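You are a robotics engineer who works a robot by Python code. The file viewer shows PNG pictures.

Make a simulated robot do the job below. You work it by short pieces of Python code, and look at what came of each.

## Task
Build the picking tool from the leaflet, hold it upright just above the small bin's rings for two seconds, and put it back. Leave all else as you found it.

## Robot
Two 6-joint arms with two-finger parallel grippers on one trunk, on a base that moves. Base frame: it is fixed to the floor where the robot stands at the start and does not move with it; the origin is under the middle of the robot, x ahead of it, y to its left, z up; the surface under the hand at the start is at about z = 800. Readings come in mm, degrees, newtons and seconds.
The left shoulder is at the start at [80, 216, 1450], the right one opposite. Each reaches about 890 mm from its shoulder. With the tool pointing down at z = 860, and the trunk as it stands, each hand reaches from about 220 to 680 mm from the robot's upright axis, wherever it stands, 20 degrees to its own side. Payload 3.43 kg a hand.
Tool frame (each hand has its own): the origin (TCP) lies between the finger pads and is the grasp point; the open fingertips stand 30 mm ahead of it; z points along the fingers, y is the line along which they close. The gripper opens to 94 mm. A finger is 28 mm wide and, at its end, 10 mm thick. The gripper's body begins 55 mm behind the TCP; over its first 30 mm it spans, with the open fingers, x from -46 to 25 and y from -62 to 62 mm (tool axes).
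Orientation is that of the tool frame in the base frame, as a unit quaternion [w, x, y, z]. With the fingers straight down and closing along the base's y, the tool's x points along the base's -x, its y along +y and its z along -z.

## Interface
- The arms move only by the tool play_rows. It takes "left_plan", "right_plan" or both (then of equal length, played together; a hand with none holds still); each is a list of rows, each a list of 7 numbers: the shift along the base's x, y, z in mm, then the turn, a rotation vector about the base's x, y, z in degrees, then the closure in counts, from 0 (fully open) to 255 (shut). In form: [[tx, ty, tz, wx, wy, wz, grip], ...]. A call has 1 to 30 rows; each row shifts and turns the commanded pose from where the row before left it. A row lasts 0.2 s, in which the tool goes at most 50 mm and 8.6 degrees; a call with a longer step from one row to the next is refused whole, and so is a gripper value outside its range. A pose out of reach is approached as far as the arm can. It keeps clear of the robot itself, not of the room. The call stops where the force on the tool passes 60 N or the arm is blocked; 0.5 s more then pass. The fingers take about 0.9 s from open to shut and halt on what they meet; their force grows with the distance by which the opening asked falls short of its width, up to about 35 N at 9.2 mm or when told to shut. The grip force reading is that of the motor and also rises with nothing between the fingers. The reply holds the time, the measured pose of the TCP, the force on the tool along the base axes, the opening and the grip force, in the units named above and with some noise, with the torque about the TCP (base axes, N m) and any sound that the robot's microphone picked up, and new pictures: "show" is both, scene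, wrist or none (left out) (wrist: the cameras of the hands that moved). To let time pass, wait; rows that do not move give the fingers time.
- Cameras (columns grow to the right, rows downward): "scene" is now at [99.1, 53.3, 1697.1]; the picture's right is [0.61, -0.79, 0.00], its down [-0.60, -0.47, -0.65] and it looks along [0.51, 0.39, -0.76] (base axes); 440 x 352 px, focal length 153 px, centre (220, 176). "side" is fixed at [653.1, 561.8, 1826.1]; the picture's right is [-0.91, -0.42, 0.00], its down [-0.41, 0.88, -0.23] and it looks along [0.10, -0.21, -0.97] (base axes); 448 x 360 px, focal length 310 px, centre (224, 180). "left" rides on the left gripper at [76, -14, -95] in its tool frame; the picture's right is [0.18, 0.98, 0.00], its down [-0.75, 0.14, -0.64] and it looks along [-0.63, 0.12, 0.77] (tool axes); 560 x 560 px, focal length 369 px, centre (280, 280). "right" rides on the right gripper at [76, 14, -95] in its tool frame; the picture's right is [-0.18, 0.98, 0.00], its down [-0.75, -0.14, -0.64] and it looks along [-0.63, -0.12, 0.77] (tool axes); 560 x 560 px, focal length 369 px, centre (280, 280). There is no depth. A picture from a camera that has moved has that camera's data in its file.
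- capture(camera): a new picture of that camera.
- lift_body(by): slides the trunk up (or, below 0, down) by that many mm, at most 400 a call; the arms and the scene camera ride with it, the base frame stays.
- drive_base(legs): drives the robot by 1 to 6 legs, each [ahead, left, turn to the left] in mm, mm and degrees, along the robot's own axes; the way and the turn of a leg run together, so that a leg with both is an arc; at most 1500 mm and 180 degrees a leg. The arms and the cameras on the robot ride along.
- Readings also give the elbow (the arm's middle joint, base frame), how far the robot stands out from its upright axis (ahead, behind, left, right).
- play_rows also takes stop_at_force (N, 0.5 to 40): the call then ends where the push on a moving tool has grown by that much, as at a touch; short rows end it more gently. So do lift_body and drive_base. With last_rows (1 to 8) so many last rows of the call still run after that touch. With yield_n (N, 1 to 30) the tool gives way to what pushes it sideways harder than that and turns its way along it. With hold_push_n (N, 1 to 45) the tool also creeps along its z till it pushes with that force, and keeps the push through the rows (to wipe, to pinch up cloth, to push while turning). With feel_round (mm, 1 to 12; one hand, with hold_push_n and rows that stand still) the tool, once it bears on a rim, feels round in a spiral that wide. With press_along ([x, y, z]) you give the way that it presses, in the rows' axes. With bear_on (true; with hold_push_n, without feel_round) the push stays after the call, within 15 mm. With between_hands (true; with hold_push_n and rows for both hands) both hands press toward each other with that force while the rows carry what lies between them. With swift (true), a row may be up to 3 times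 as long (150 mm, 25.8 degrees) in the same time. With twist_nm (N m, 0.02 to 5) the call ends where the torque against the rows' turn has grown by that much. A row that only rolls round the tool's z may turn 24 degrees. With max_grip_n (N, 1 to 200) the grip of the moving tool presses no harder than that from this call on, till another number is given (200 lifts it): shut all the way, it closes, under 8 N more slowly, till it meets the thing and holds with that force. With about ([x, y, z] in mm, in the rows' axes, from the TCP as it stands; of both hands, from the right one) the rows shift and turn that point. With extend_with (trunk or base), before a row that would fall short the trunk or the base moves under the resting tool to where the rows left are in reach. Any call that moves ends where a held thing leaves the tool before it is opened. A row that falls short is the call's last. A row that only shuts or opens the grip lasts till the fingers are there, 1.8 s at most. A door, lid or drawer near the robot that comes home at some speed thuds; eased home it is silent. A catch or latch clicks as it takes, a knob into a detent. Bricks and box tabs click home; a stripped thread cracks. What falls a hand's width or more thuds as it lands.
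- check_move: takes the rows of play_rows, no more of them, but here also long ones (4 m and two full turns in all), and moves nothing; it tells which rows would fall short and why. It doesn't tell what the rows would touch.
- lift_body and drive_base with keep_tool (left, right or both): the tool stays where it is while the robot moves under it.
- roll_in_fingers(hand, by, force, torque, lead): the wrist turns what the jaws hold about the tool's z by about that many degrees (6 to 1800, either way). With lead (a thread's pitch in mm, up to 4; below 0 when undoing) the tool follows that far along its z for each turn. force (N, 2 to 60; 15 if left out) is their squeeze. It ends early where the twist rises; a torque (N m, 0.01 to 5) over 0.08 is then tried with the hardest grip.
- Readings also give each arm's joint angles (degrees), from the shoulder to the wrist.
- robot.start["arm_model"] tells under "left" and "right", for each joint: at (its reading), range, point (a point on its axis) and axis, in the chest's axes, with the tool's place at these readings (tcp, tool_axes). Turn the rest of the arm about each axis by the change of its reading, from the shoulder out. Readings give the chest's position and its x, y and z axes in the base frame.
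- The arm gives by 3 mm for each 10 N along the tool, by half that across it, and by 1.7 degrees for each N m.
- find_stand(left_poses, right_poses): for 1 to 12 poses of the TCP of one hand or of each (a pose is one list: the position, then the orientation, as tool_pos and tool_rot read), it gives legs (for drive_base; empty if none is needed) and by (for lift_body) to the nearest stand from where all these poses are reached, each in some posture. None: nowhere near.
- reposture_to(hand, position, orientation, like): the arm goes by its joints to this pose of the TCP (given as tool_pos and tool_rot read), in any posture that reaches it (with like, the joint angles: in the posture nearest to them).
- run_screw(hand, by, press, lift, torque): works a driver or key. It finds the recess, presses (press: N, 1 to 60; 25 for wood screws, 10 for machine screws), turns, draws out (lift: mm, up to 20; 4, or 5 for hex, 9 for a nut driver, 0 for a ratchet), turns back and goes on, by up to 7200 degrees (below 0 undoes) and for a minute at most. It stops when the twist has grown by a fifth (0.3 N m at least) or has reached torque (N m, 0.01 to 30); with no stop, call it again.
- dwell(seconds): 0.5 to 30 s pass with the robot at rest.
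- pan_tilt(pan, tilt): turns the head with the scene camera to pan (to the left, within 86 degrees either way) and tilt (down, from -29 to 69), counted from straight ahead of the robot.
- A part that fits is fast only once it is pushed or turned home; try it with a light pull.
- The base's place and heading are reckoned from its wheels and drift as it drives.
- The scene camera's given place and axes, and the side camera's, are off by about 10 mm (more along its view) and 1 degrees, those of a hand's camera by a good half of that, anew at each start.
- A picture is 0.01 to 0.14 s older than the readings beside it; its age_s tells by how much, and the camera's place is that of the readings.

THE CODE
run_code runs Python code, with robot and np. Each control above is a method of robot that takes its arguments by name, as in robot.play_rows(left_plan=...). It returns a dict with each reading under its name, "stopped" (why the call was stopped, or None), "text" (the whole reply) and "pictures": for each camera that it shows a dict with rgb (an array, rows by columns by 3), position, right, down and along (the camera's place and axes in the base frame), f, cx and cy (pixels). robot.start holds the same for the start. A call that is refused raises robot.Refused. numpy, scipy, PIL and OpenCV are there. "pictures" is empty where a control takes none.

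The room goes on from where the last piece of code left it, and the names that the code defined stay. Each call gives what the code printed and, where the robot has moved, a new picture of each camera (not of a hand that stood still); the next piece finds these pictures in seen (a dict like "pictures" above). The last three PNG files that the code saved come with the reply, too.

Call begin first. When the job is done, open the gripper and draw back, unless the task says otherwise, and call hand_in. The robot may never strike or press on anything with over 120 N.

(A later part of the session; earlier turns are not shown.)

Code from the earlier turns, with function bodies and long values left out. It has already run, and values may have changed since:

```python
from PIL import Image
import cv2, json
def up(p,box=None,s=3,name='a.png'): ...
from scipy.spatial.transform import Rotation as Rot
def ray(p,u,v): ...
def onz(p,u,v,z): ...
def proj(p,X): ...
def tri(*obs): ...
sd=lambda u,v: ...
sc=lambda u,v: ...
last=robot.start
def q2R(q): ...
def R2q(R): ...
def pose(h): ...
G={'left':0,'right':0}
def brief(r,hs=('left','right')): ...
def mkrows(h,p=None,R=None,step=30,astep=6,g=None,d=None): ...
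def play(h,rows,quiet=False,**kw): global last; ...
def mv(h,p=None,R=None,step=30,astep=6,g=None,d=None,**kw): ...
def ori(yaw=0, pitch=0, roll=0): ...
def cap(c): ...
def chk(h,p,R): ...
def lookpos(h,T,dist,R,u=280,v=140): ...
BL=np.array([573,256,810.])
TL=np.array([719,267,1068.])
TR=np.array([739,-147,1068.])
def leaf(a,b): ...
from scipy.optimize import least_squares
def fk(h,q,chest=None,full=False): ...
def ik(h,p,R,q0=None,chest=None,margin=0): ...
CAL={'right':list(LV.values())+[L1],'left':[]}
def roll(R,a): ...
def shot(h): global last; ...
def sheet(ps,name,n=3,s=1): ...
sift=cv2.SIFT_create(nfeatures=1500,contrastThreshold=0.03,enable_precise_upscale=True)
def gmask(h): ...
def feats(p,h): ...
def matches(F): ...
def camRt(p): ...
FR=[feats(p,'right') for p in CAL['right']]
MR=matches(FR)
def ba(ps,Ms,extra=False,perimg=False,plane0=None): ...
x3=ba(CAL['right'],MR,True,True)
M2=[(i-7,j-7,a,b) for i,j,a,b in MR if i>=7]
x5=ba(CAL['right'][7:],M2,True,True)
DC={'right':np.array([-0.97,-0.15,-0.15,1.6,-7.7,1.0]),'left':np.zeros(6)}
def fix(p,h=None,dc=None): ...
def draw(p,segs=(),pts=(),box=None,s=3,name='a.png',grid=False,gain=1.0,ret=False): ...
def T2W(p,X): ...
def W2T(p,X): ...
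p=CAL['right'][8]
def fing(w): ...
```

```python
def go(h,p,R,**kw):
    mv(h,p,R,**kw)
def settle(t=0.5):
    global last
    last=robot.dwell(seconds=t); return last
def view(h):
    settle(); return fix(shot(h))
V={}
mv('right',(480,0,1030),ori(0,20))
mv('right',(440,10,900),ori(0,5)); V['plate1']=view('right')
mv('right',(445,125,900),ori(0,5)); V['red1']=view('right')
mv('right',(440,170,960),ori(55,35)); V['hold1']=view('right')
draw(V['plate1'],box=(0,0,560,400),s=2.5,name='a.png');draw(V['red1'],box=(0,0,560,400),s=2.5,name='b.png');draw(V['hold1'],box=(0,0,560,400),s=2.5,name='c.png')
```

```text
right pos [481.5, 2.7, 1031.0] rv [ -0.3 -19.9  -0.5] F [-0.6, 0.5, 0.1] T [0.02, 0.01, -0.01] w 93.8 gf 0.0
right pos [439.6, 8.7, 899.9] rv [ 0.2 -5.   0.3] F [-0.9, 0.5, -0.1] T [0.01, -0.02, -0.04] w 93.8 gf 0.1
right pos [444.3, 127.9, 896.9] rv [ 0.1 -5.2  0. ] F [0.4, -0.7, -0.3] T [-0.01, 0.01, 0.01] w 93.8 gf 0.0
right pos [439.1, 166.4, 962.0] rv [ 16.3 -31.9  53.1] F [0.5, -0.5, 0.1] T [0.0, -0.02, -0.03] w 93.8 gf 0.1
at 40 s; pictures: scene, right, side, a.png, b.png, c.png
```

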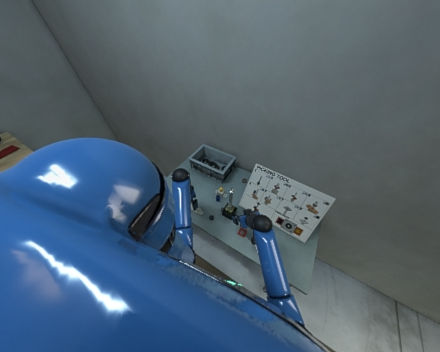

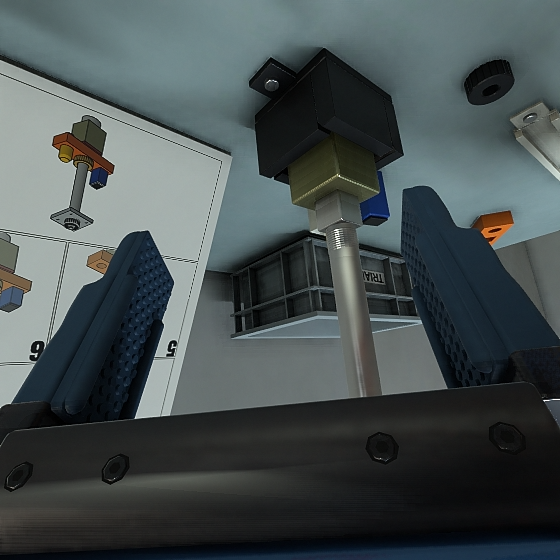

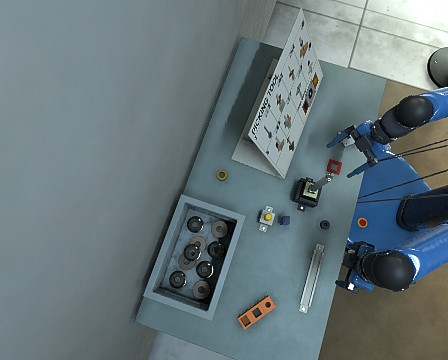

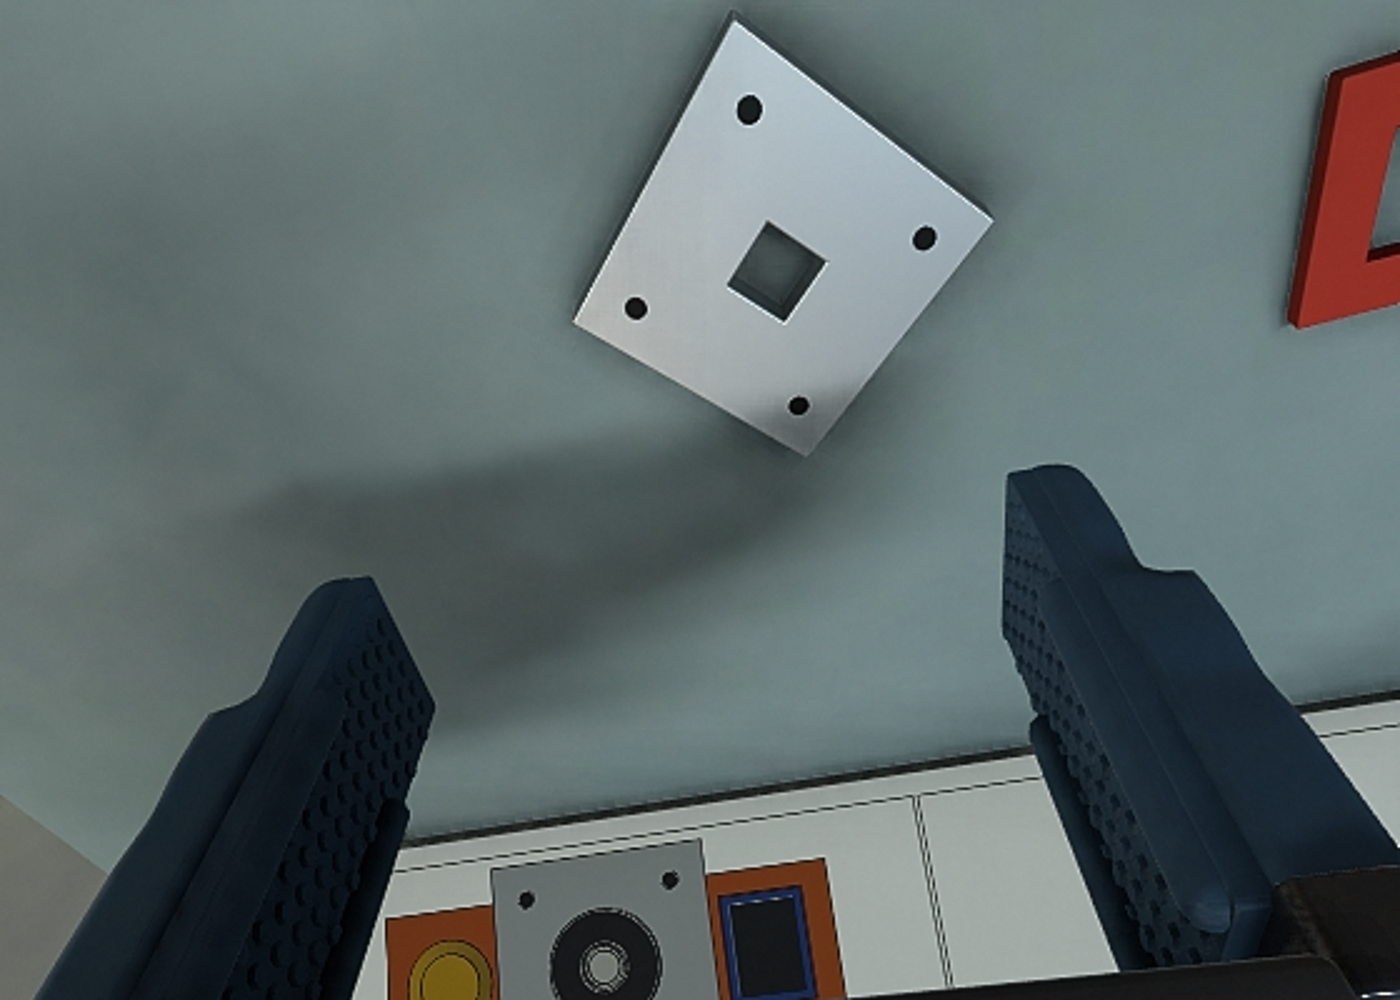

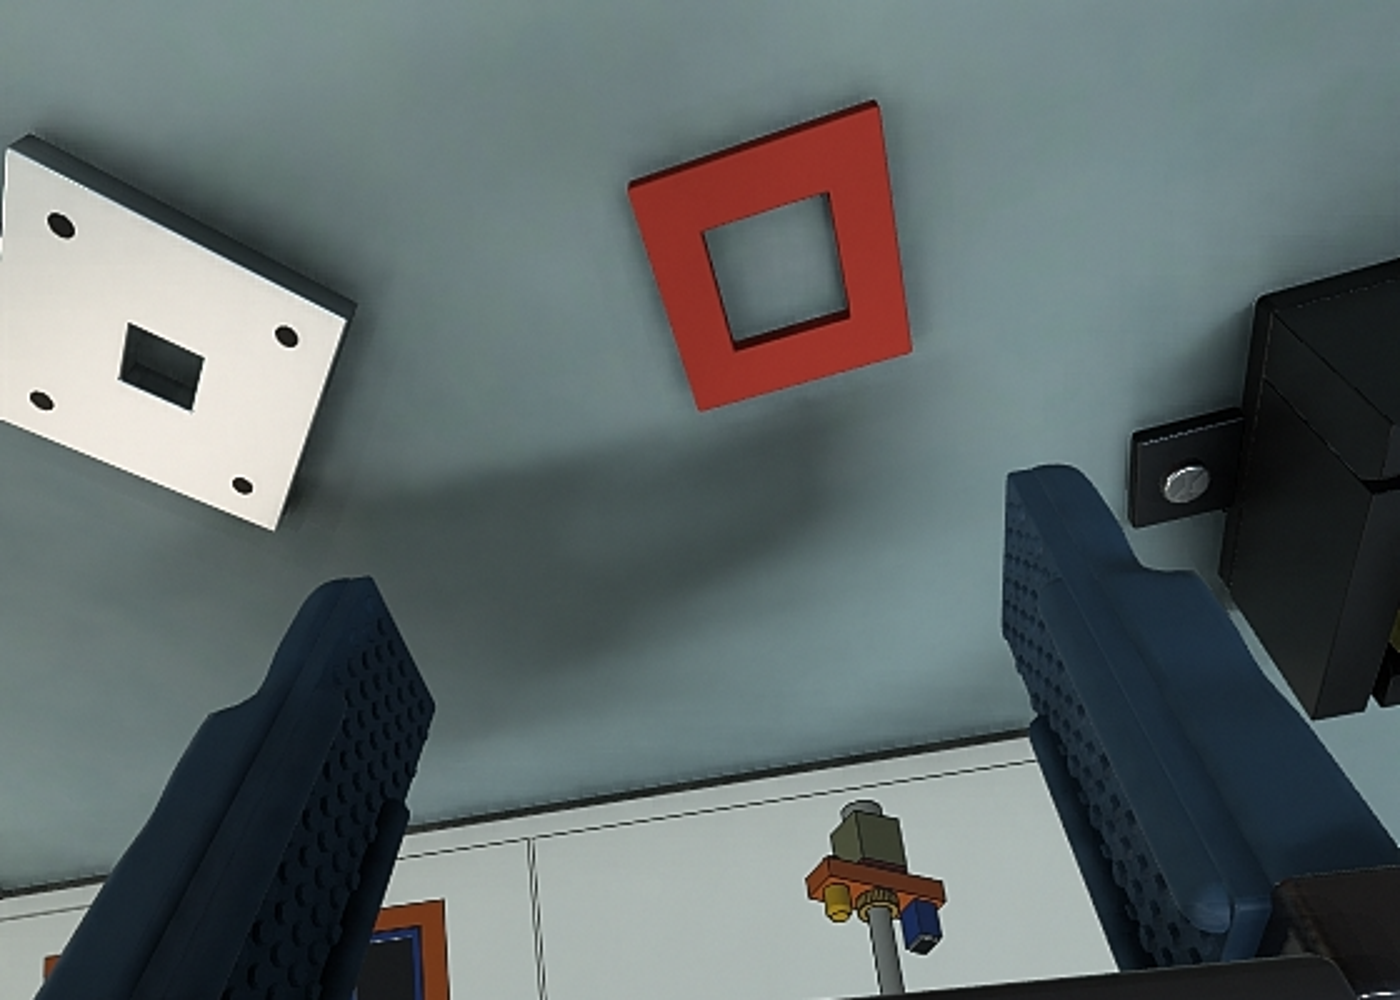

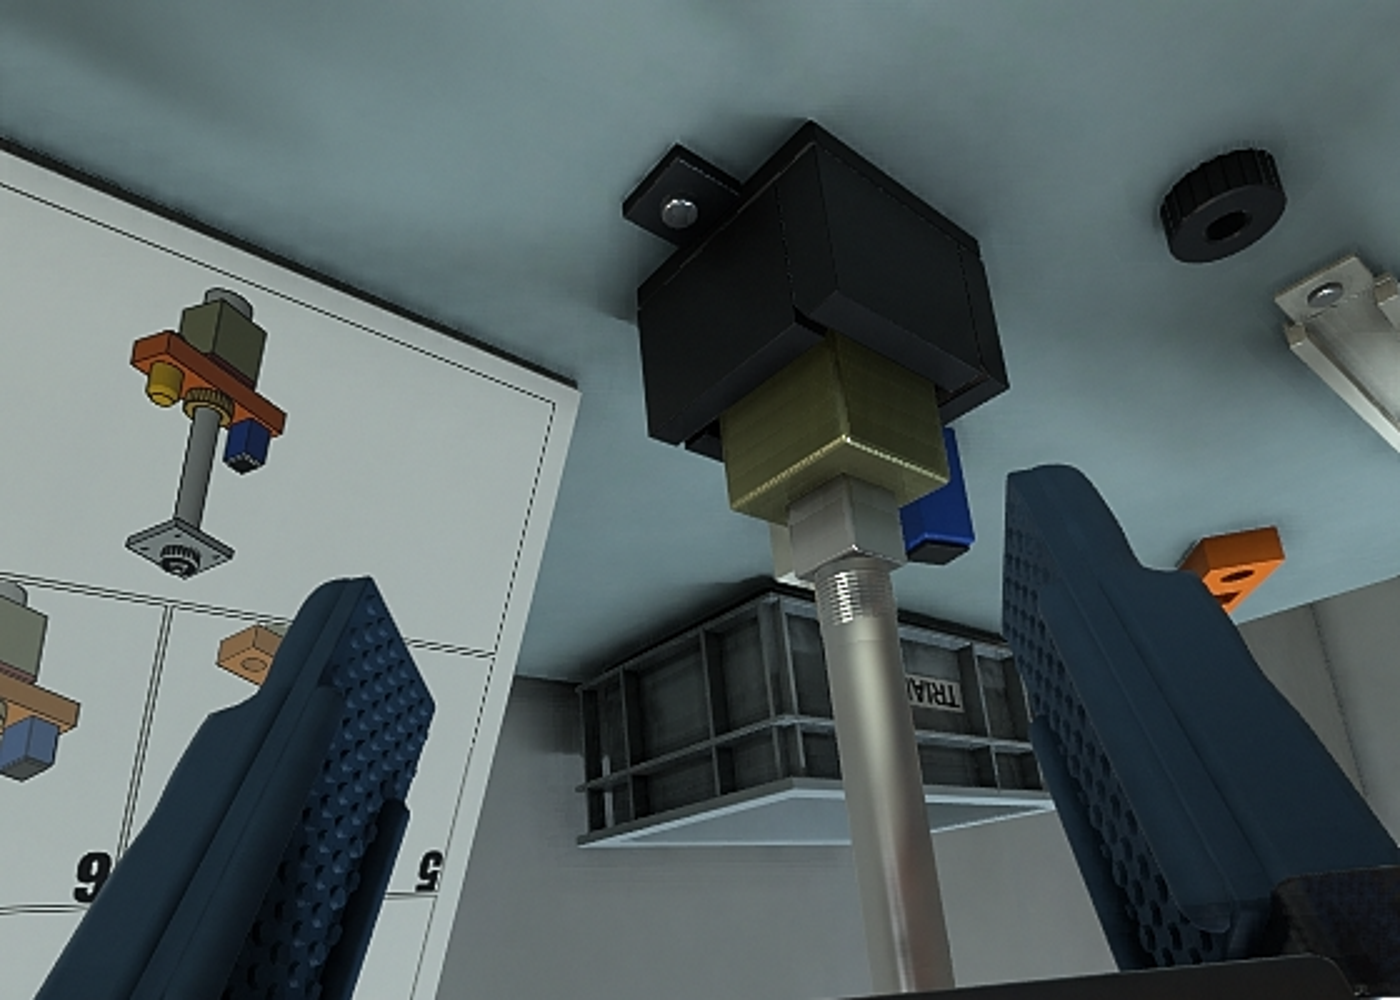

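```python
mv('right',(430,180,1090),ori(55,35)); V['top1']=view('right')
mv('right',(455,230,1130),ori(40,15)); V['top2']=view('right')
mv('right',(420,200,1090),ori(20,40));
mv('right',(410,215,975),ori(25,50)); V['hold2']=view('right')
for n,f in zip(['top1','top2','hold2'],'abc'): draw(V[n],box=(0,0,560,400),s=2.5,name=f+'.png')
```

```text
right pos [428.0, 179.4, 1089.7] rv [ 16.8 -32.3  53.3] F [-0.9, -0.5, 0.1] T [0.01, -0.04, 0.01] w 93.8 gf 0.1
right pos [456.9, 229.6, 1133.6] rv [  5.5 -14.5  39.9] F [-0.3, -0.5, -0.1] T [0.03, -0.04, -0.02] w 93.8 gf 0.0
right pos [429.6, 207.8, 1099.7] rv [  6.7 -33.5  24.6] F [0.7, -0.9, 0.6] T [-0.01, 0.03, -0.02] w 93.8 gf 0.0
  >> right hand out of reach, approached as far as the arm can: row 5 (row 5: the arm would meet the robot's body; short by 5.0 mm and 3.0 degrees)
right pos [429.6, 208.8, 1099.7] rv [  6.7 -33.4  24.7] F [-0.7, -0.4, 0.7] T [0.02, 0.0, -0.01] w 93.8 gf 0.0
  >> right hand out of reach, approached as far as the arm can: row 1 (row 1: the arm would meet the robot's body; short by 25.0 mm and 3.0 degrees)
at 47 s; pictures: scene, right, side, a.png, b.png, c.png
```

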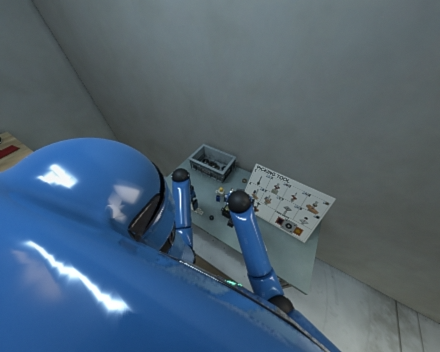

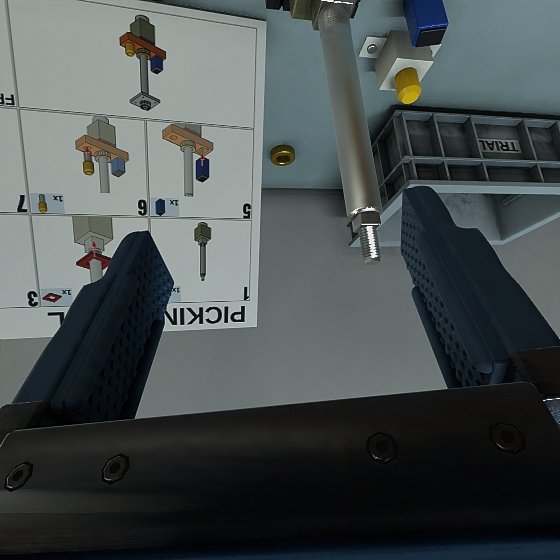

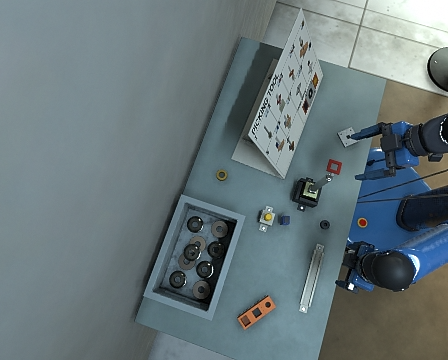

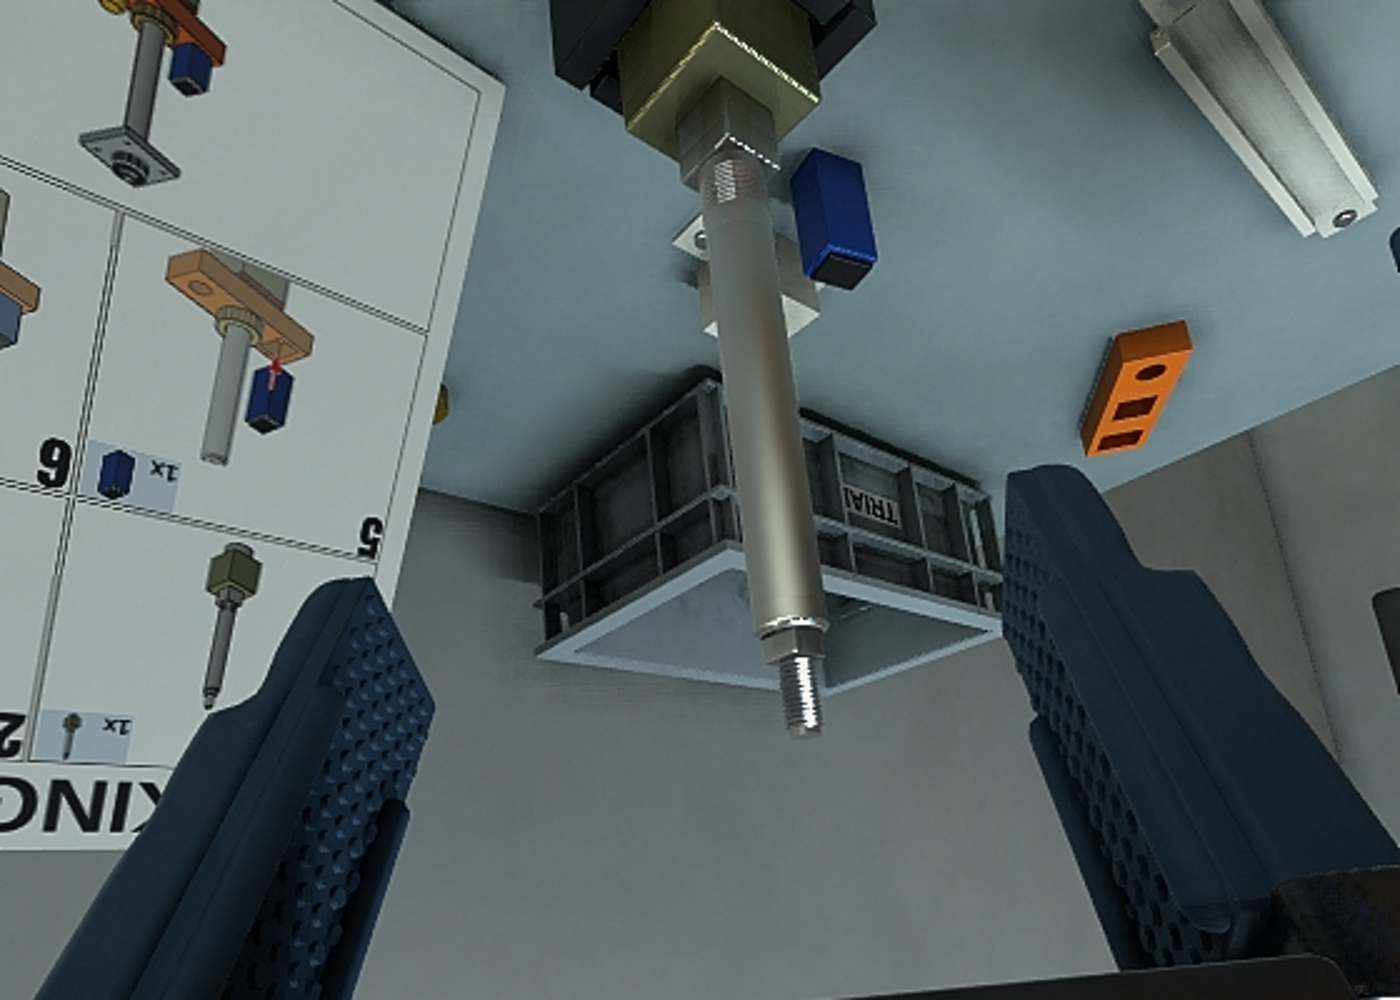

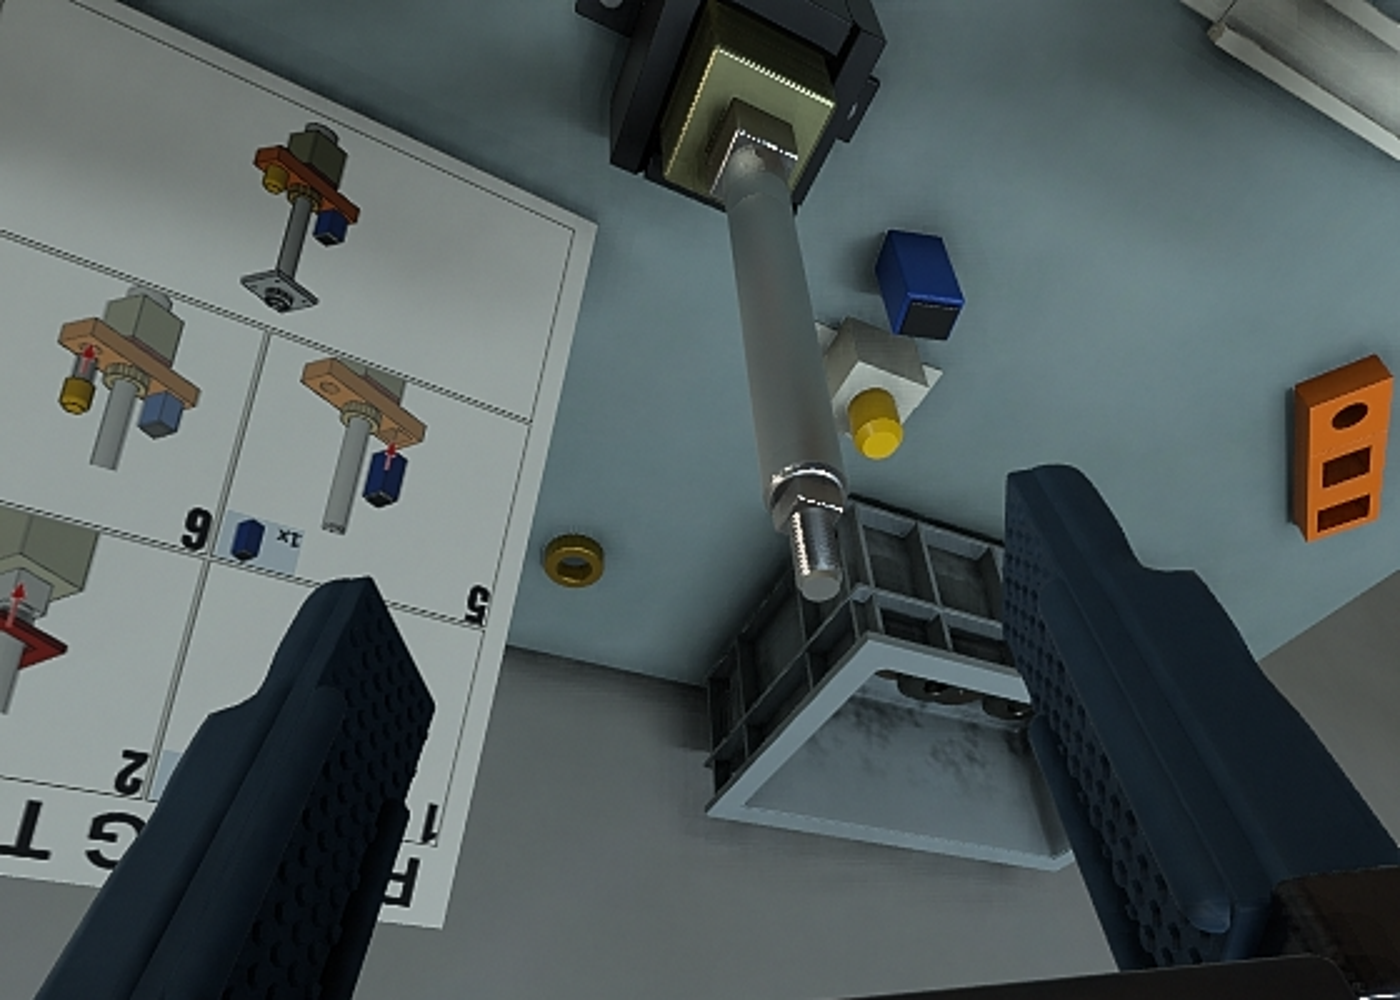

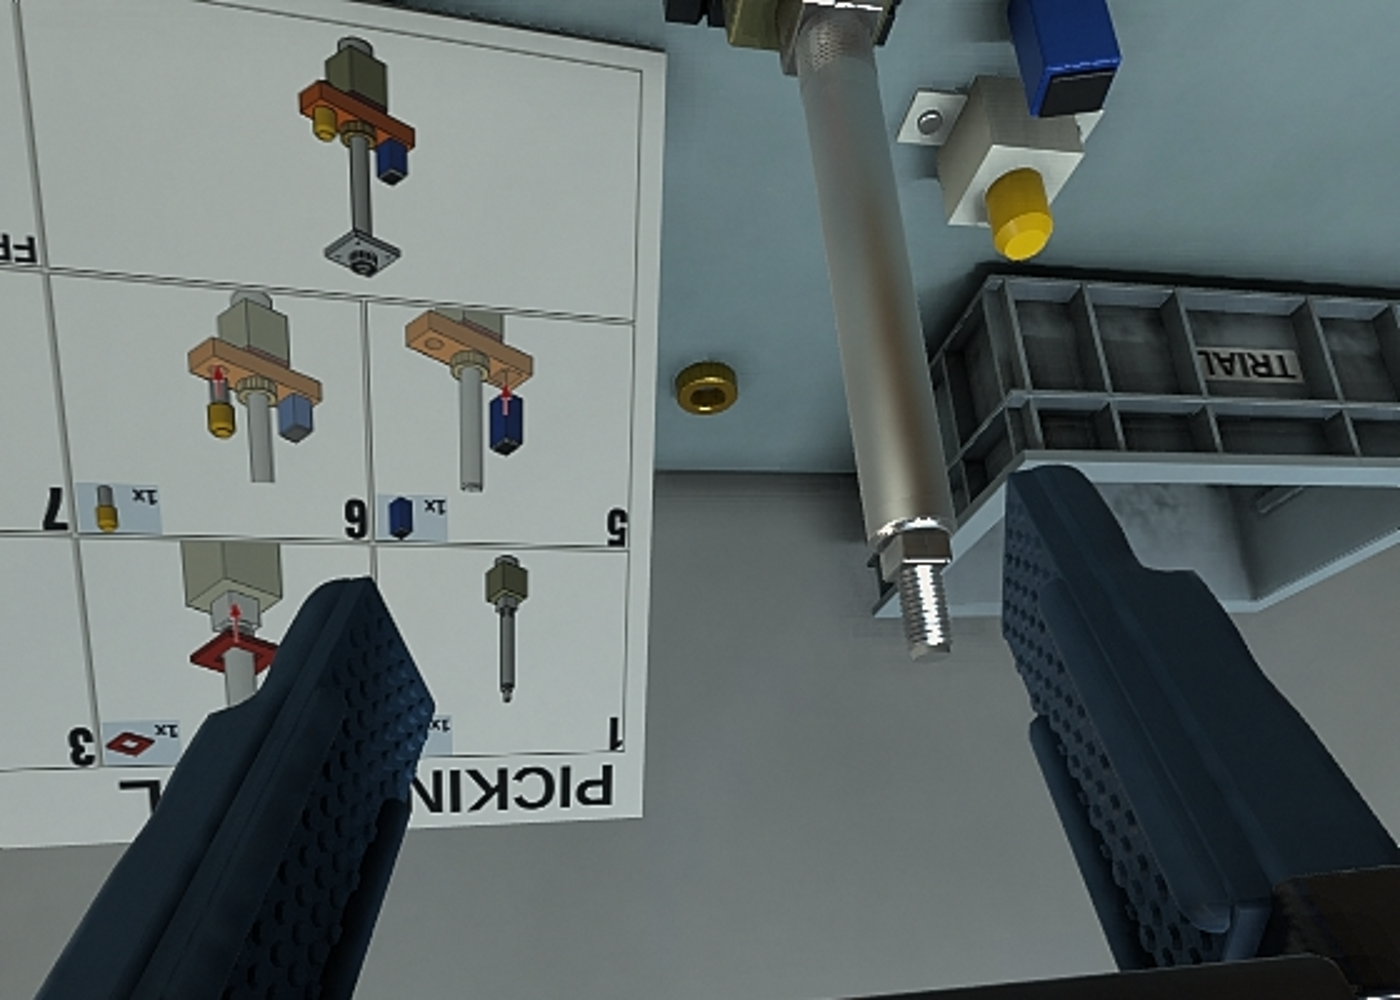

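```python
def o(n,u,v,s=2.5): return (V[n],u/s,v/s)
T={}
for n,obs in {
 'tip':[o('top1',805,735),o('top2',822,585),o('hold2',932,655)],
 'body c1':[o('hold1',847,438),o('top1',717,27),o('top2',717,47)],
 'body c2':[o('hold1',948,480),o('top1',820,101),o('top2',834,102)],
 'body c3':[o('hold1',730,510),o('top1',625,128),o('top2',665,172)],
 'neck c1':[o('hold1',855,543),o('top1',730,139),o('top2',737,132)],
 'neck c2':[o('hold1',906,563),o('top1',780,168),o('top2',797,158)],
 'neck c3':[o('hold1',796,577),o('top1',682,185),o('top2',711,192)],
 'holder top c':[o('hold1',649,436),o('top1',555,78),o('top2',611,163)],
 'brass':[o('top2',574,566),o('hold2',707,396)],
 'yellow top':[o('top2',879,443),o('hold2',1024,243)],
 'blue top':[o('top2',927,321),o('hold2',1075,95),o('top1',841,272)],
 'leafBL':[o('hold1',580,392),o('top1',505,86),o('top2',597,226),o('hold2',666,54)],
 'leafTL':[o('top2',442,927),o('hold2',643,817)],
 'bin near':[o('top1',731,543),o('top2',868,633),o('hold2',1025,452)],
 'bin far':[o('top1',535,657),o('top2',706,813),o('hold2',872,615)],
 'pl h1':[o('plate1',749,109),o('red1',61,225)],
 'pl h2':[o('plate1',924,238),o('red1',286,336)],
 'pl h3':[o('plate1',798,405),o('red1',242,485)],
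 'pl h4':[o('plate1',635,308),o('red1',41,400)],
 'pl c2':[o('plate1',993,220),o('red1',347,320)],
 'pl c3':[o('plate1',806,457),o('red1',275,530)],
 'pl c1':[o('plate1',735,21),o('red1',7,149)],
 'red c':[o('plate1',1298,329),o('red1',700,411)],
 'red c2':[o('plate1',1334,78),o('red1',629,190)],
 'or round':[o('top1',1150,372),o('top2',1351,416)],
 }.items():
    T[n],e=tri(*obs);print(n,T[n],e)
```

```text
tip [ 482.31  279.12 1068.04] [0.6, 0.5, 0.7]
body c1 [463.7  256.3  874.07] [0.8, 0.8, 0.3]
body c2 [458.9  297.   874.18] [0.5, 0.6, 0.2]
body c3 [503.92 258.81 875.02] [0.2, 0.7, 0.6]
neck c1 [473.75 268.71 894.95] [1.2, 1.1, 0.9]
neck c2 [470.89 288.25 895.99] [0.7, 0.3, 0.4]
neck c3 [493.31 269.67 896.39] [0.6, 0.9, 0.4]
holder top c [521.35 247.47 848.53] [0.6, 1.0, 0.4]
brass [757.43 334.84 814.02] [0.5, 0.5]
yellow top [568.33 407.04 862.39] [0.4, 0.4]
blue top [514.56 392.01 850.28] [0.6, 0.7, 0.2]
leafBL [566.52 262.37 803.74] [0.5, 0.4, 0.4, 0.2]
leafTL [ 711.01  267.56 1065.38] [0.7, 0.7]
bin near [632.83 442.04 915.94] [0.6, 0.9, 0.3]
bin far [833.46 464.27 917.33] [0.2, 0.2, 0.2]
pl h1 [394.4   27.64 805.58] [0.0, 0.0]
pl h2 [419.9   55.92 805.69] [0.1, 0.1]
pl h3 [448.32  30.34 805.49] [0.1, 0.1]
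pl h4 [422.79   1.93 805.54] [0.1, 0.1]
pl c2 [419.42  68.25 804.93] [0.0, 0.0]
pl c3 [460.95  30.86 804.85] [0.2, 0.2]
pl c1 [382.26  27.11 805.98] [0.0, 0.0]
red c [451.98 129.72 802.24] [0.1, 0.1]
red c2 [409.05 124.96 799.62] [0.1, 0.1]
or round [466.08 653.29 814.64] [0.7, 0.7]
at 47 s; pictures: none, as the robot has not moved
```

```python
class Halt(Exception): pass
def play(h,rows,quiet=False,soft=False,**kw):
    global last
    for i in range(0,len(rows),30):
        last=robot.play_rows(**{h+'_plan':rows[i:i+30]},**kw)
        G[h]=rows[min(i+29,len(rows)-1)][6]
        short='out of reach' in last['text']
        if last['stopped'] or short: break
    if not quiet or last['stopped'] or short: brief(last,(h,))
    if (short or (last['stopped'] and 'stop_at_force' not in kw and 'twist_nm' not in kw)) and not soft: raise Halt(last['text'])
    return last
mv('right',(440,120,1100),ori(35,30))
mv('right',(440,-60,1050),ori(10,25))
ims=[]
for pan,tilt in [(80,25),(20,25),(-60,25)]:
    last=robot.pan_tilt(pan=pan,tilt=tilt); ims.append(last['pictures']['scene'])
last=robot.pan_tilt(pan=37.7,tilt=49.8)
sheet(ims,'a.png',3,1.3)
```

```text
right pos [441.4, 120.1, 1096.2] rv [  9.3 -29.2  33.8] F [-0.1, -0.5, 0.2] T [-0.02, -0.01, -0.04] w 93.8 gf 0.0
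right pos [438.6, -59.3, 1055.8] rv [  2.1 -24.9  10.3] F [0.1, 0.7, 0.2] T [0.0, -0.03, -0.01] w 93.8 gf 0.1
at 57 s; pictures: scene, right, side, a.png
```

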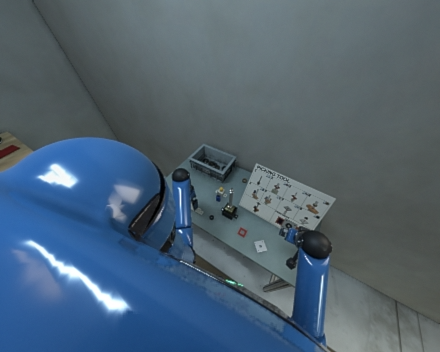

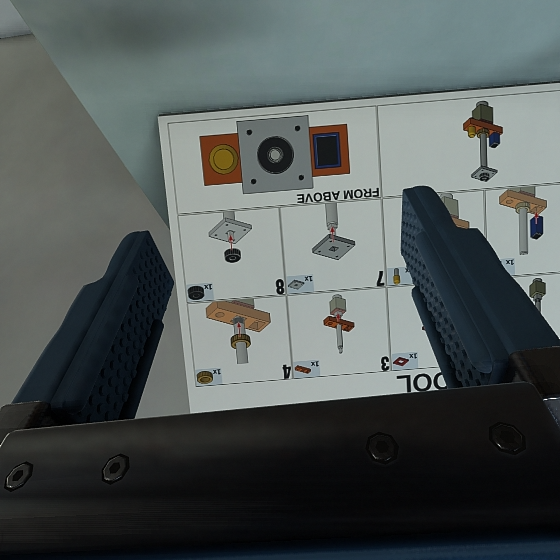

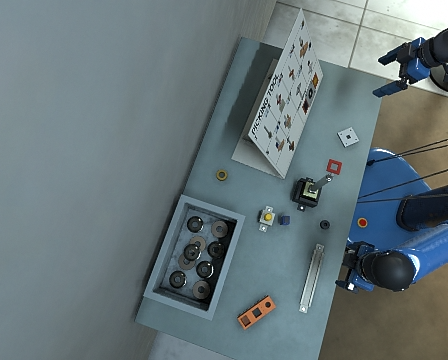

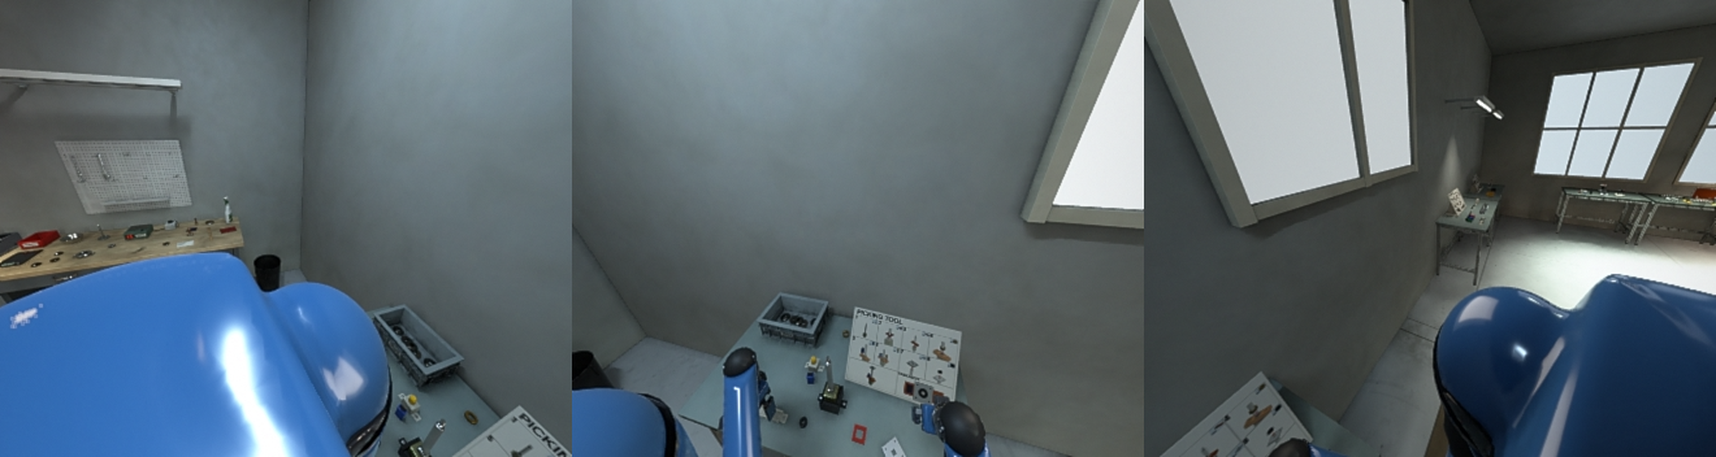

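```python
ZT=798.
AX=np.array([482.,278.5])
BL=np.array([566.5,262.4,803.7]);TL=np.array([711,267.6,1065.4]);TR=TL+np.array([19,-415,0])
def boxpts(x,y,z,st=8):
    g=[np.linspace(a,b,max(2,int((b-a)/st)+1)) for a,b in (x,y,z)]
    M=np.stack(np.meshgrid(*g,indexing='ij'),-1)
    k=np.ones(M.shape[:3],bool);k[1:-1,1:-1,1:-1]=False
    return M[k]
def handpts(h,w=94):
    s=14 if h=='right' else -14
    d={'fing':np.vstack([boxpts((-14,14),(w/2,w/2+10),(10,30),5),boxpts((-14,14),(-w/2-10,-w/2),(10,30),5),boxpts((-15,15),(w/2,w/2+16),(-55,10)),boxpts((-15,15),(-w/2-16,-w/2),(-55,10))]),
       'body':np.vstack([boxpts((-46,25),(-62,62),(-85,-55)),boxpts((-50,45),(-50,50),(-240,-85),12)]),
       'cam':np.vstack([boxpts((55,108),(s-27,s+27),(-130,-80)),boxpts((25,70),(s-20,s+20),(-150,-110))])}
    return d
def dbox(X,c,hs,yaw=0):
    Y=Rot.from_euler('z',-yaw,degrees=True).apply(X-np.array(c));q=np.abs(Y)-np.array(hs)
    return np.linalg.norm(np.maximum(q,0),axis=1)+np.minimum(q.max(1),0)
def dcyl(X,c,r,z0,z1):
    q=np.c_[np.linalg.norm(X[:,:2]-np.array(c),axis=1)-r,np.abs(X[:,2]-(z0+z1)/2)-(z1-z0)/2]
    return np.linalg.norm(np.maximum(q,0),axis=1)+np.minimum(q.max(1),0)
def dleaf(X):
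    e1=(TR-TL);l1=np.linalg.norm(e1);e1=e1/l1;e2=BL-TL;e2=e2-e1*(e2@e1);l2=np.linalg.norm(e2);e2=e2/l2;n=np.cross(e1,e2)
    Y=np.c_[(X-TL)@e1-l1/2,(X-TL)@e2-l2/2,(X-TL)@n];q=np.abs(Y)-np.array([l1/2,l2/2,4])
    return np.linalg.norm(np.maximum(q,0),axis=1)+np.minimum(q.max(1),0)
OBS={'table':lambda X:dbox(X,(600,330,ZT-15),(285,560,15),6),
 'shaft':lambda X:dcyl(X,AX,9,870,1069),'holder':lambda X:dbox(X,(*AX,824),(34,34,27),5),'core':lambda X:dbox(X,(*AX,850),(20,20,25),5),
 'leaf':dleaf,'bin':lambda X:dbox(X,(716,603,858),(101,151,60),6.3),
 'lamp':lambda X:dcyl(X,(568,407),26,798,863),'blue':lambda X:dcyl(X,(514.5,392),18,798,851),'rail':lambda X:dbox(X,(372,512,803),(16,105,8),6),'blk':lambda X:dcyl(X,(390,345),16,798,815),
 'wall':lambda X:(900-(X[:,1]-330)*0.11)-X[:,0]}
def clear(h,p,R,w=94,skip=(),arm=True,q0=None):
    d={k:R.apply(v)+p for k,v in handpts(h,w).items()}; out=[]
    for k,X in d.items():
        for n,f in OBS.items():
            if n in skip or (k,n) in skip: continue
            out.append((round(float(f(X).min()),1),k,n))
    if arm:
        q,e=ik(h,p,R,q0); pts=fk(h,q,full=True)[2]
        X=np.linspace(pts[3],pts[5],12)
        for n,f in OBS.items(): out.append((round(float(f(X).min()-55),1),'arm',n))
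        if e>1: out.append((-e,'IK','fail'))
    return sorted(out)
def pathclear(h,p,R,w=94,skip=(),p0=None,R0=None,n=8,arm=True):
    if p0 is None: p0,R0=pose(h)
    rv=(R*R0.inv()).as_rotvec();best=[]
    for s in np.linspace(0,1,n+1)[1:]:
        best.append(clear(h,np.array(p0)+(np.array(p)-p0)*s,Rot.from_rotvec(rv*s)*R0,w,skip,arm)[0]+(round(s,2),))
    return min(best)
def smv(h,p,R,minc=15,w=None,skip=(),**kw):
    p=np.array(p,float); w=last[h+'_grip_width'] if w is None else w
    c=pathclear(h,p,R,w,skip)
    if c[0]<minc: raise Halt('clearance %s'%(c,))
    rows=mkrows(h,p,R,step=45,astep=8)
    t=robot.check_move(**{h+'_plan':rows[:30]})['text']
    if not t.startswith('every row'): raise Halt(t)
    return mv(h,p,R,**kw)
lviews=[(ori(-25,30),0,0.25,0.35),(ori(-25,30),45,0.25,0.35),(ori(-30,25),-50,0.25,0.4),(ori(-15,20),-95,0.3,0.35),(ori(-45,35),20,0.3,0.35),(ori(-30,25),90,0.25,0.3),(ori(-60,40),0,0.25,0.4)]
for R_,a,aa,bb in lviews:
    R_=roll(R_,a); t=lookpos('left',leaf(aa,bb),310,R_); q,e=ik('left',t,R_); print(t,q,round(e,1),clear('left',t,R_)[:2])
```

```text
[ 554.53  207.74 1133.19] [   5.2    15.54    0.    119.58   15.34 -108.    -21.9 ] 0.0 [(86.5, 'cam', 'shaft'), (93.0, 'fing', 'shaft')]
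[ 564.85  223.28 1134.8 ] [   7.31   17.25    0.    117.31   16.31 -107.86  -68.58] 0.0 [(71.5, 'fing', 'shaft'), (90.1, 'body', 'shaft')]
[ 565.85  189.86 1135.26] [   2.34   20.14    0.    114.65   14.19 -112.67   25.71] 0.0 [(68.3, 'fing', 'shaft'), (94.1, 'body', 'shaft')]
[ 601.45  134.47 1162.24] [  -8.     28.94    0.    106.66    2.67 -115.     89.58] 2.6 [(-2.601613839616998, 'IK', 'fail'), (97.6, 'fing', 'leaf')]
[ 574.06  237.8  1121.94] [  14.29   18.97    0.    109.69   30.95 -106.45  -64.42] 0.0 [(66.3, 'fing', 'shaft'), (70.7, 'cam', 'shaft')]
[ 607.74  227.19 1163.93] [   6.82   28.57    0.    106.63   16.09 -113.89 -117.5 ] 0.0 [(93.8, 'fing', 'shaft'), (101.1, 'fing', 'leaf')]
[ 580.6   285.07 1096.92] [  22.82   23.04    0.     96.01   41.99 -107.58  -65.46] 0.0 [(37.1, 'fing', 'shaft'), (57.5, 'body', 'shaft')]
at 57 s; pictures: none, as the robot has not moved
```

```python
smv('left',(450,470,1000),ori(0,15))
smv('left',(520,440,1160),ori(-20,30))
lviews=[(ori(-25,32),0,0.22,0.35),(ori(-25,32),45,0.22,0.35),(ori(-30,30),90,0.22,0.3),(ori(-45,37),20,0.25,0.3),(ori(-30,30),-50,0.22,0.35),(ori(-15,28),-90,0.25,0.33)]
for R_,a,aa,bb in lviews:
    R_=roll(R_,a); t=lookpos('left',leaf(aa,bb),315,R_)
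    smv('left',t,R_,minc=40); settle(0.8); CAL['left'].append(shot('left'))
sheet(CAL['left'],'a.png')
```

```text
left pos [447.9, 467.7, 1000.7] rv [  0.1 -14.7   0. ] F [0.4, 0.7, -1.8] T [-0.02, -0.03, 0.0] w 93.9 gf 0.2
Traceback (most recent call last):
  File "code19", line 3, in <module>
    smv('left',(520,440,1160),ori(-20,30))
    ~~~^^^^^^^^^^^^^^^^^^^^^^^^^^^^^^^^^^^
  File "code18", line 52, in smv
    if c[0]<minc: raise Halt('clearance %s'%(c,))
                  ^^^^^^^^^^^^^^^^^^^^^^^^^^^^^^^
Halt: clearance (-1.5539462197331388, 'IK', 'fail', np.float64(1.0))
at 58 s; pictures: scene, left, side
```

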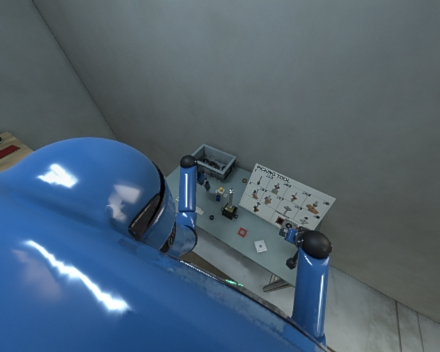

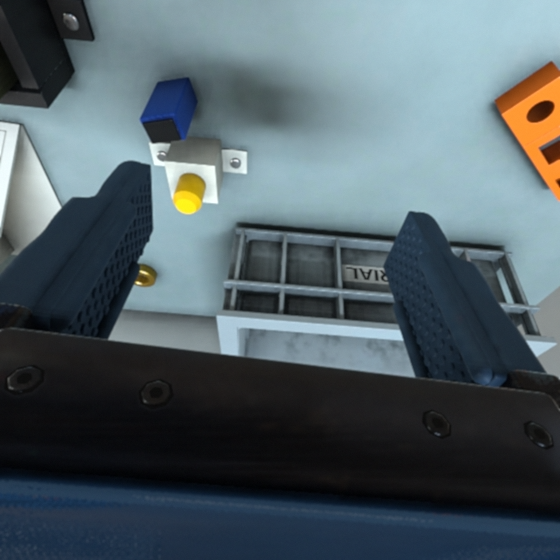

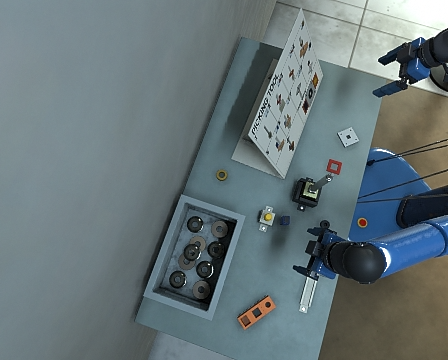

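```python
V['L0']=shot('left')
smv('left',(540,420,1140),ori(-15,34))
lviews=[(ori(-25,32),0,0.22,0.35),(ori(-25,32),45,0.22,0.35),(ori(-30,30),90,0.22,0.3),(ori(-45,37),20,0.25,0.3),(ori(-30,30),-50,0.22,0.35),(ori(-15,28),-90,0.25,0.33)]
for R_,a,aa,bb in lviews:
    R_=roll(R_,a); t=lookpos('left',leaf(aa,bb),315,R_)
    smv('left',t,R_,minc=40); settle(0.8); CAL['left'].append(shot('left'))
sheet(CAL['left'],'a.png')
```

```text
left pos [540.9, 421.2, 1139.9] rv [ -4.7 -34.1 -14.7] F [0.8, -0.2, -0.3] T [-0.03, 0.01, 0.04] w 93.9 gf 0.0
left pos [545.3, 223.5, 1133.4] rv [ -6.8 -31.2 -24.1] F [0.3, 0.9, 0.1] T [0.01, 0.01, 0.01] w 93.9 gf 0.1
left pos [557.8, 242.1, 1132.4] rv [  5.7 -34.  -68.2] F [0.1, -0.4, 1.0] T [-0.02, 0.01, 0.02] w 93.9 gf 0.1
left pos [593.9, 250.9, 1159.8] rv [  17.9  -31.4 -116.9] F [-0.3, 0.3, -1.0] T [-0.03, 0.01, 0.0] w 93.9 gf 0.0
left pos [572.6, 265.2, 1133.4] rv [ -8.4 -37.7 -62.6] F [0.3, 0.2, -0.6] T [-0.02, -0.02, 0.01] w 93.9 gf 0.1
left pos [557.6, 211.2, 1141.7] rv [-19.  -23.3  20. ] F [-0.1, 0.1, -0.1] T [-0.03, -0.02, 0.05] w 93.9 gf 0.0
left pos [573.6, 160.3, 1160.6] rv [-23.8 -18.3  73.3] F [0.1, -0.3, -0.9] T [0.01, -0.01, -0.01] w 93.9 gf 0.1
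at 79 s; pictures: scene, left, side, a.png
```

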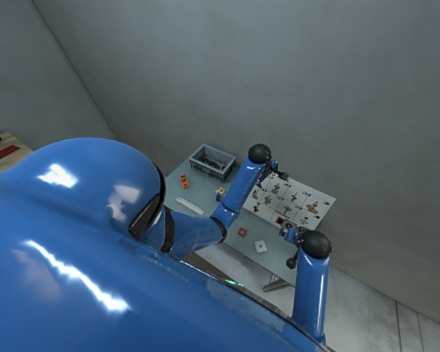

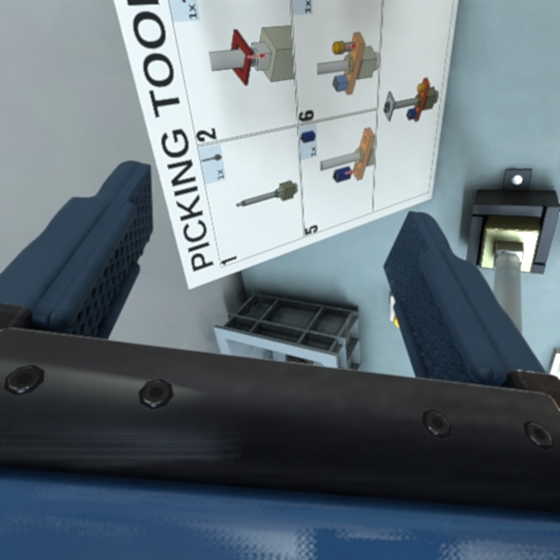

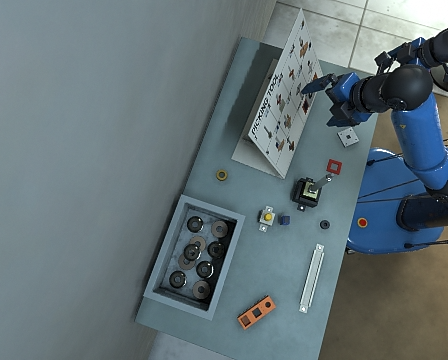

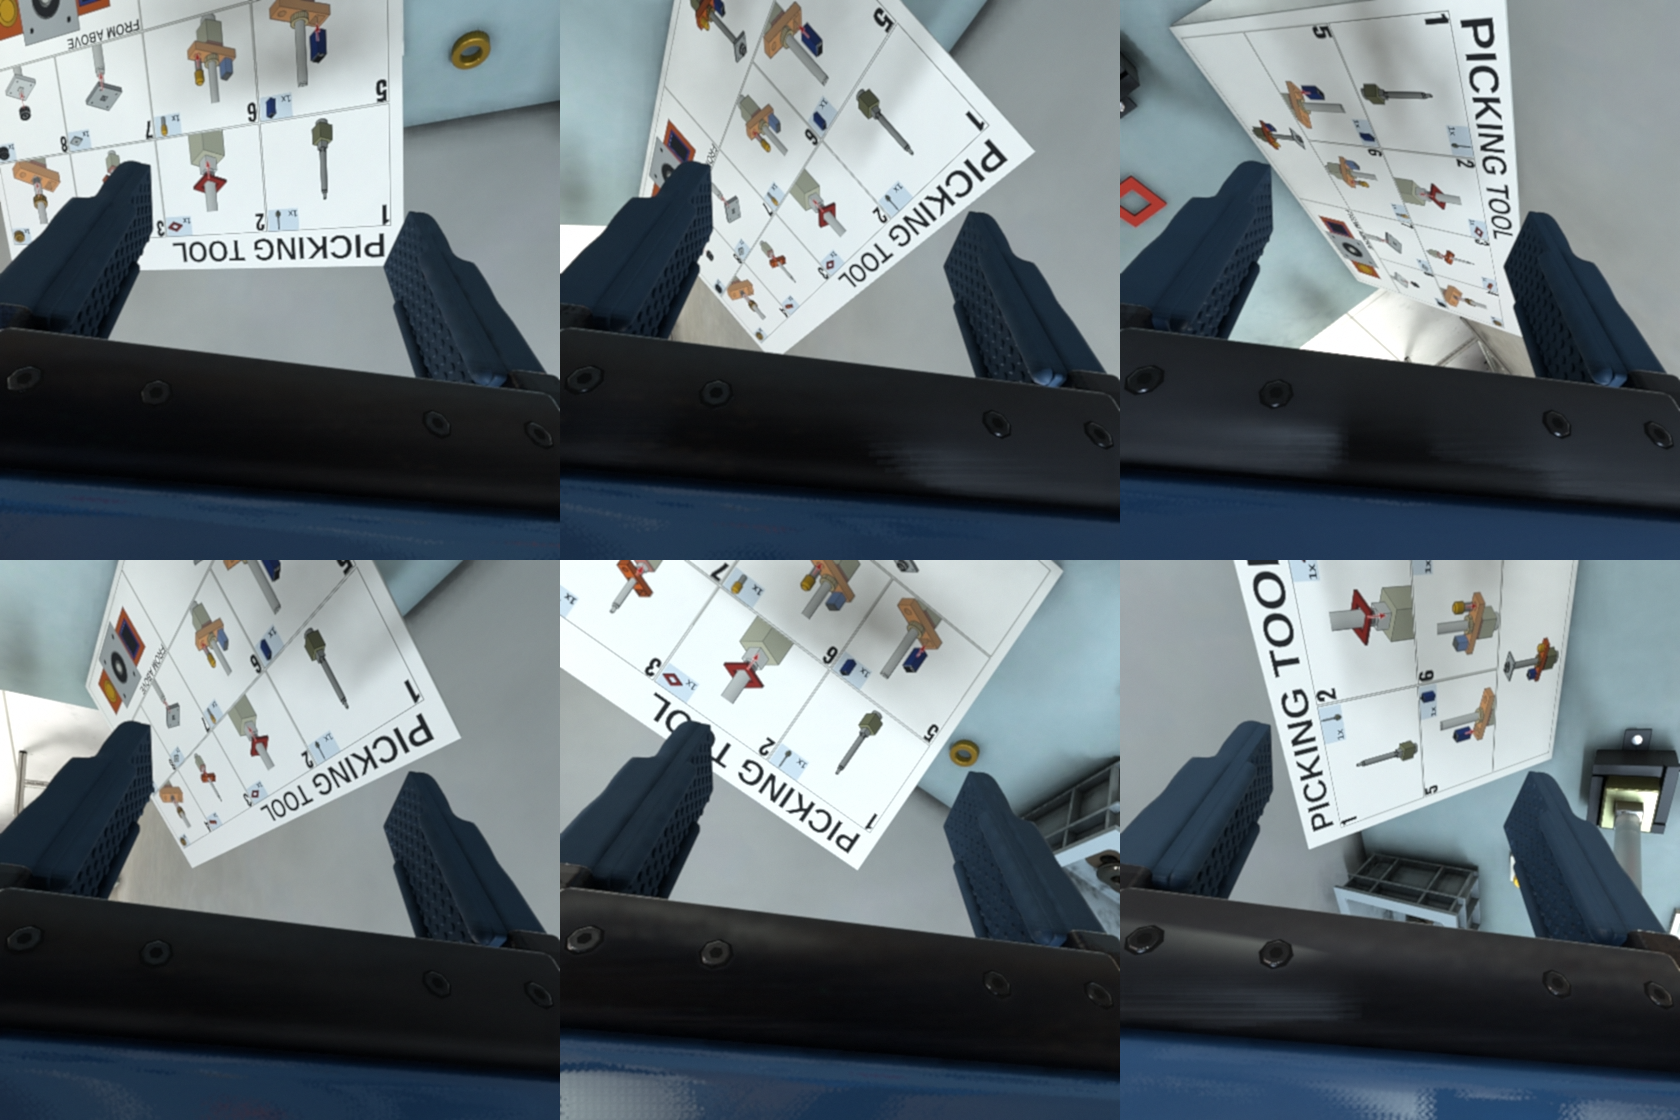

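```python
pl=CAL['left'][3];pr=CAL['right'][8]
def crops(p,cs,r=20,s=8,gain=1.6):
    return np.hstack([draw(p,box=(u-r,v-r,u+r,v+r),s=s,grid=10,gain=gain,ret=True) for u,v in cs])
a=crops(pl,[(150,165),(152,232),(409,211),(385,265)]);b=crops(pl,[(24,379),(156,393),(437,424),(539,434)],gain=2)
c=crops(pr,[(148,231),(173,283),(404,190),(402,255)]);d=crops(pr,[(20,476),(115,468),(382,447),(507,438)],gain=2)
Image.fromarray(np.vstack([a,b,c,d])).save('a.png')
```

```text
at 79 s; pictures: a.png
```

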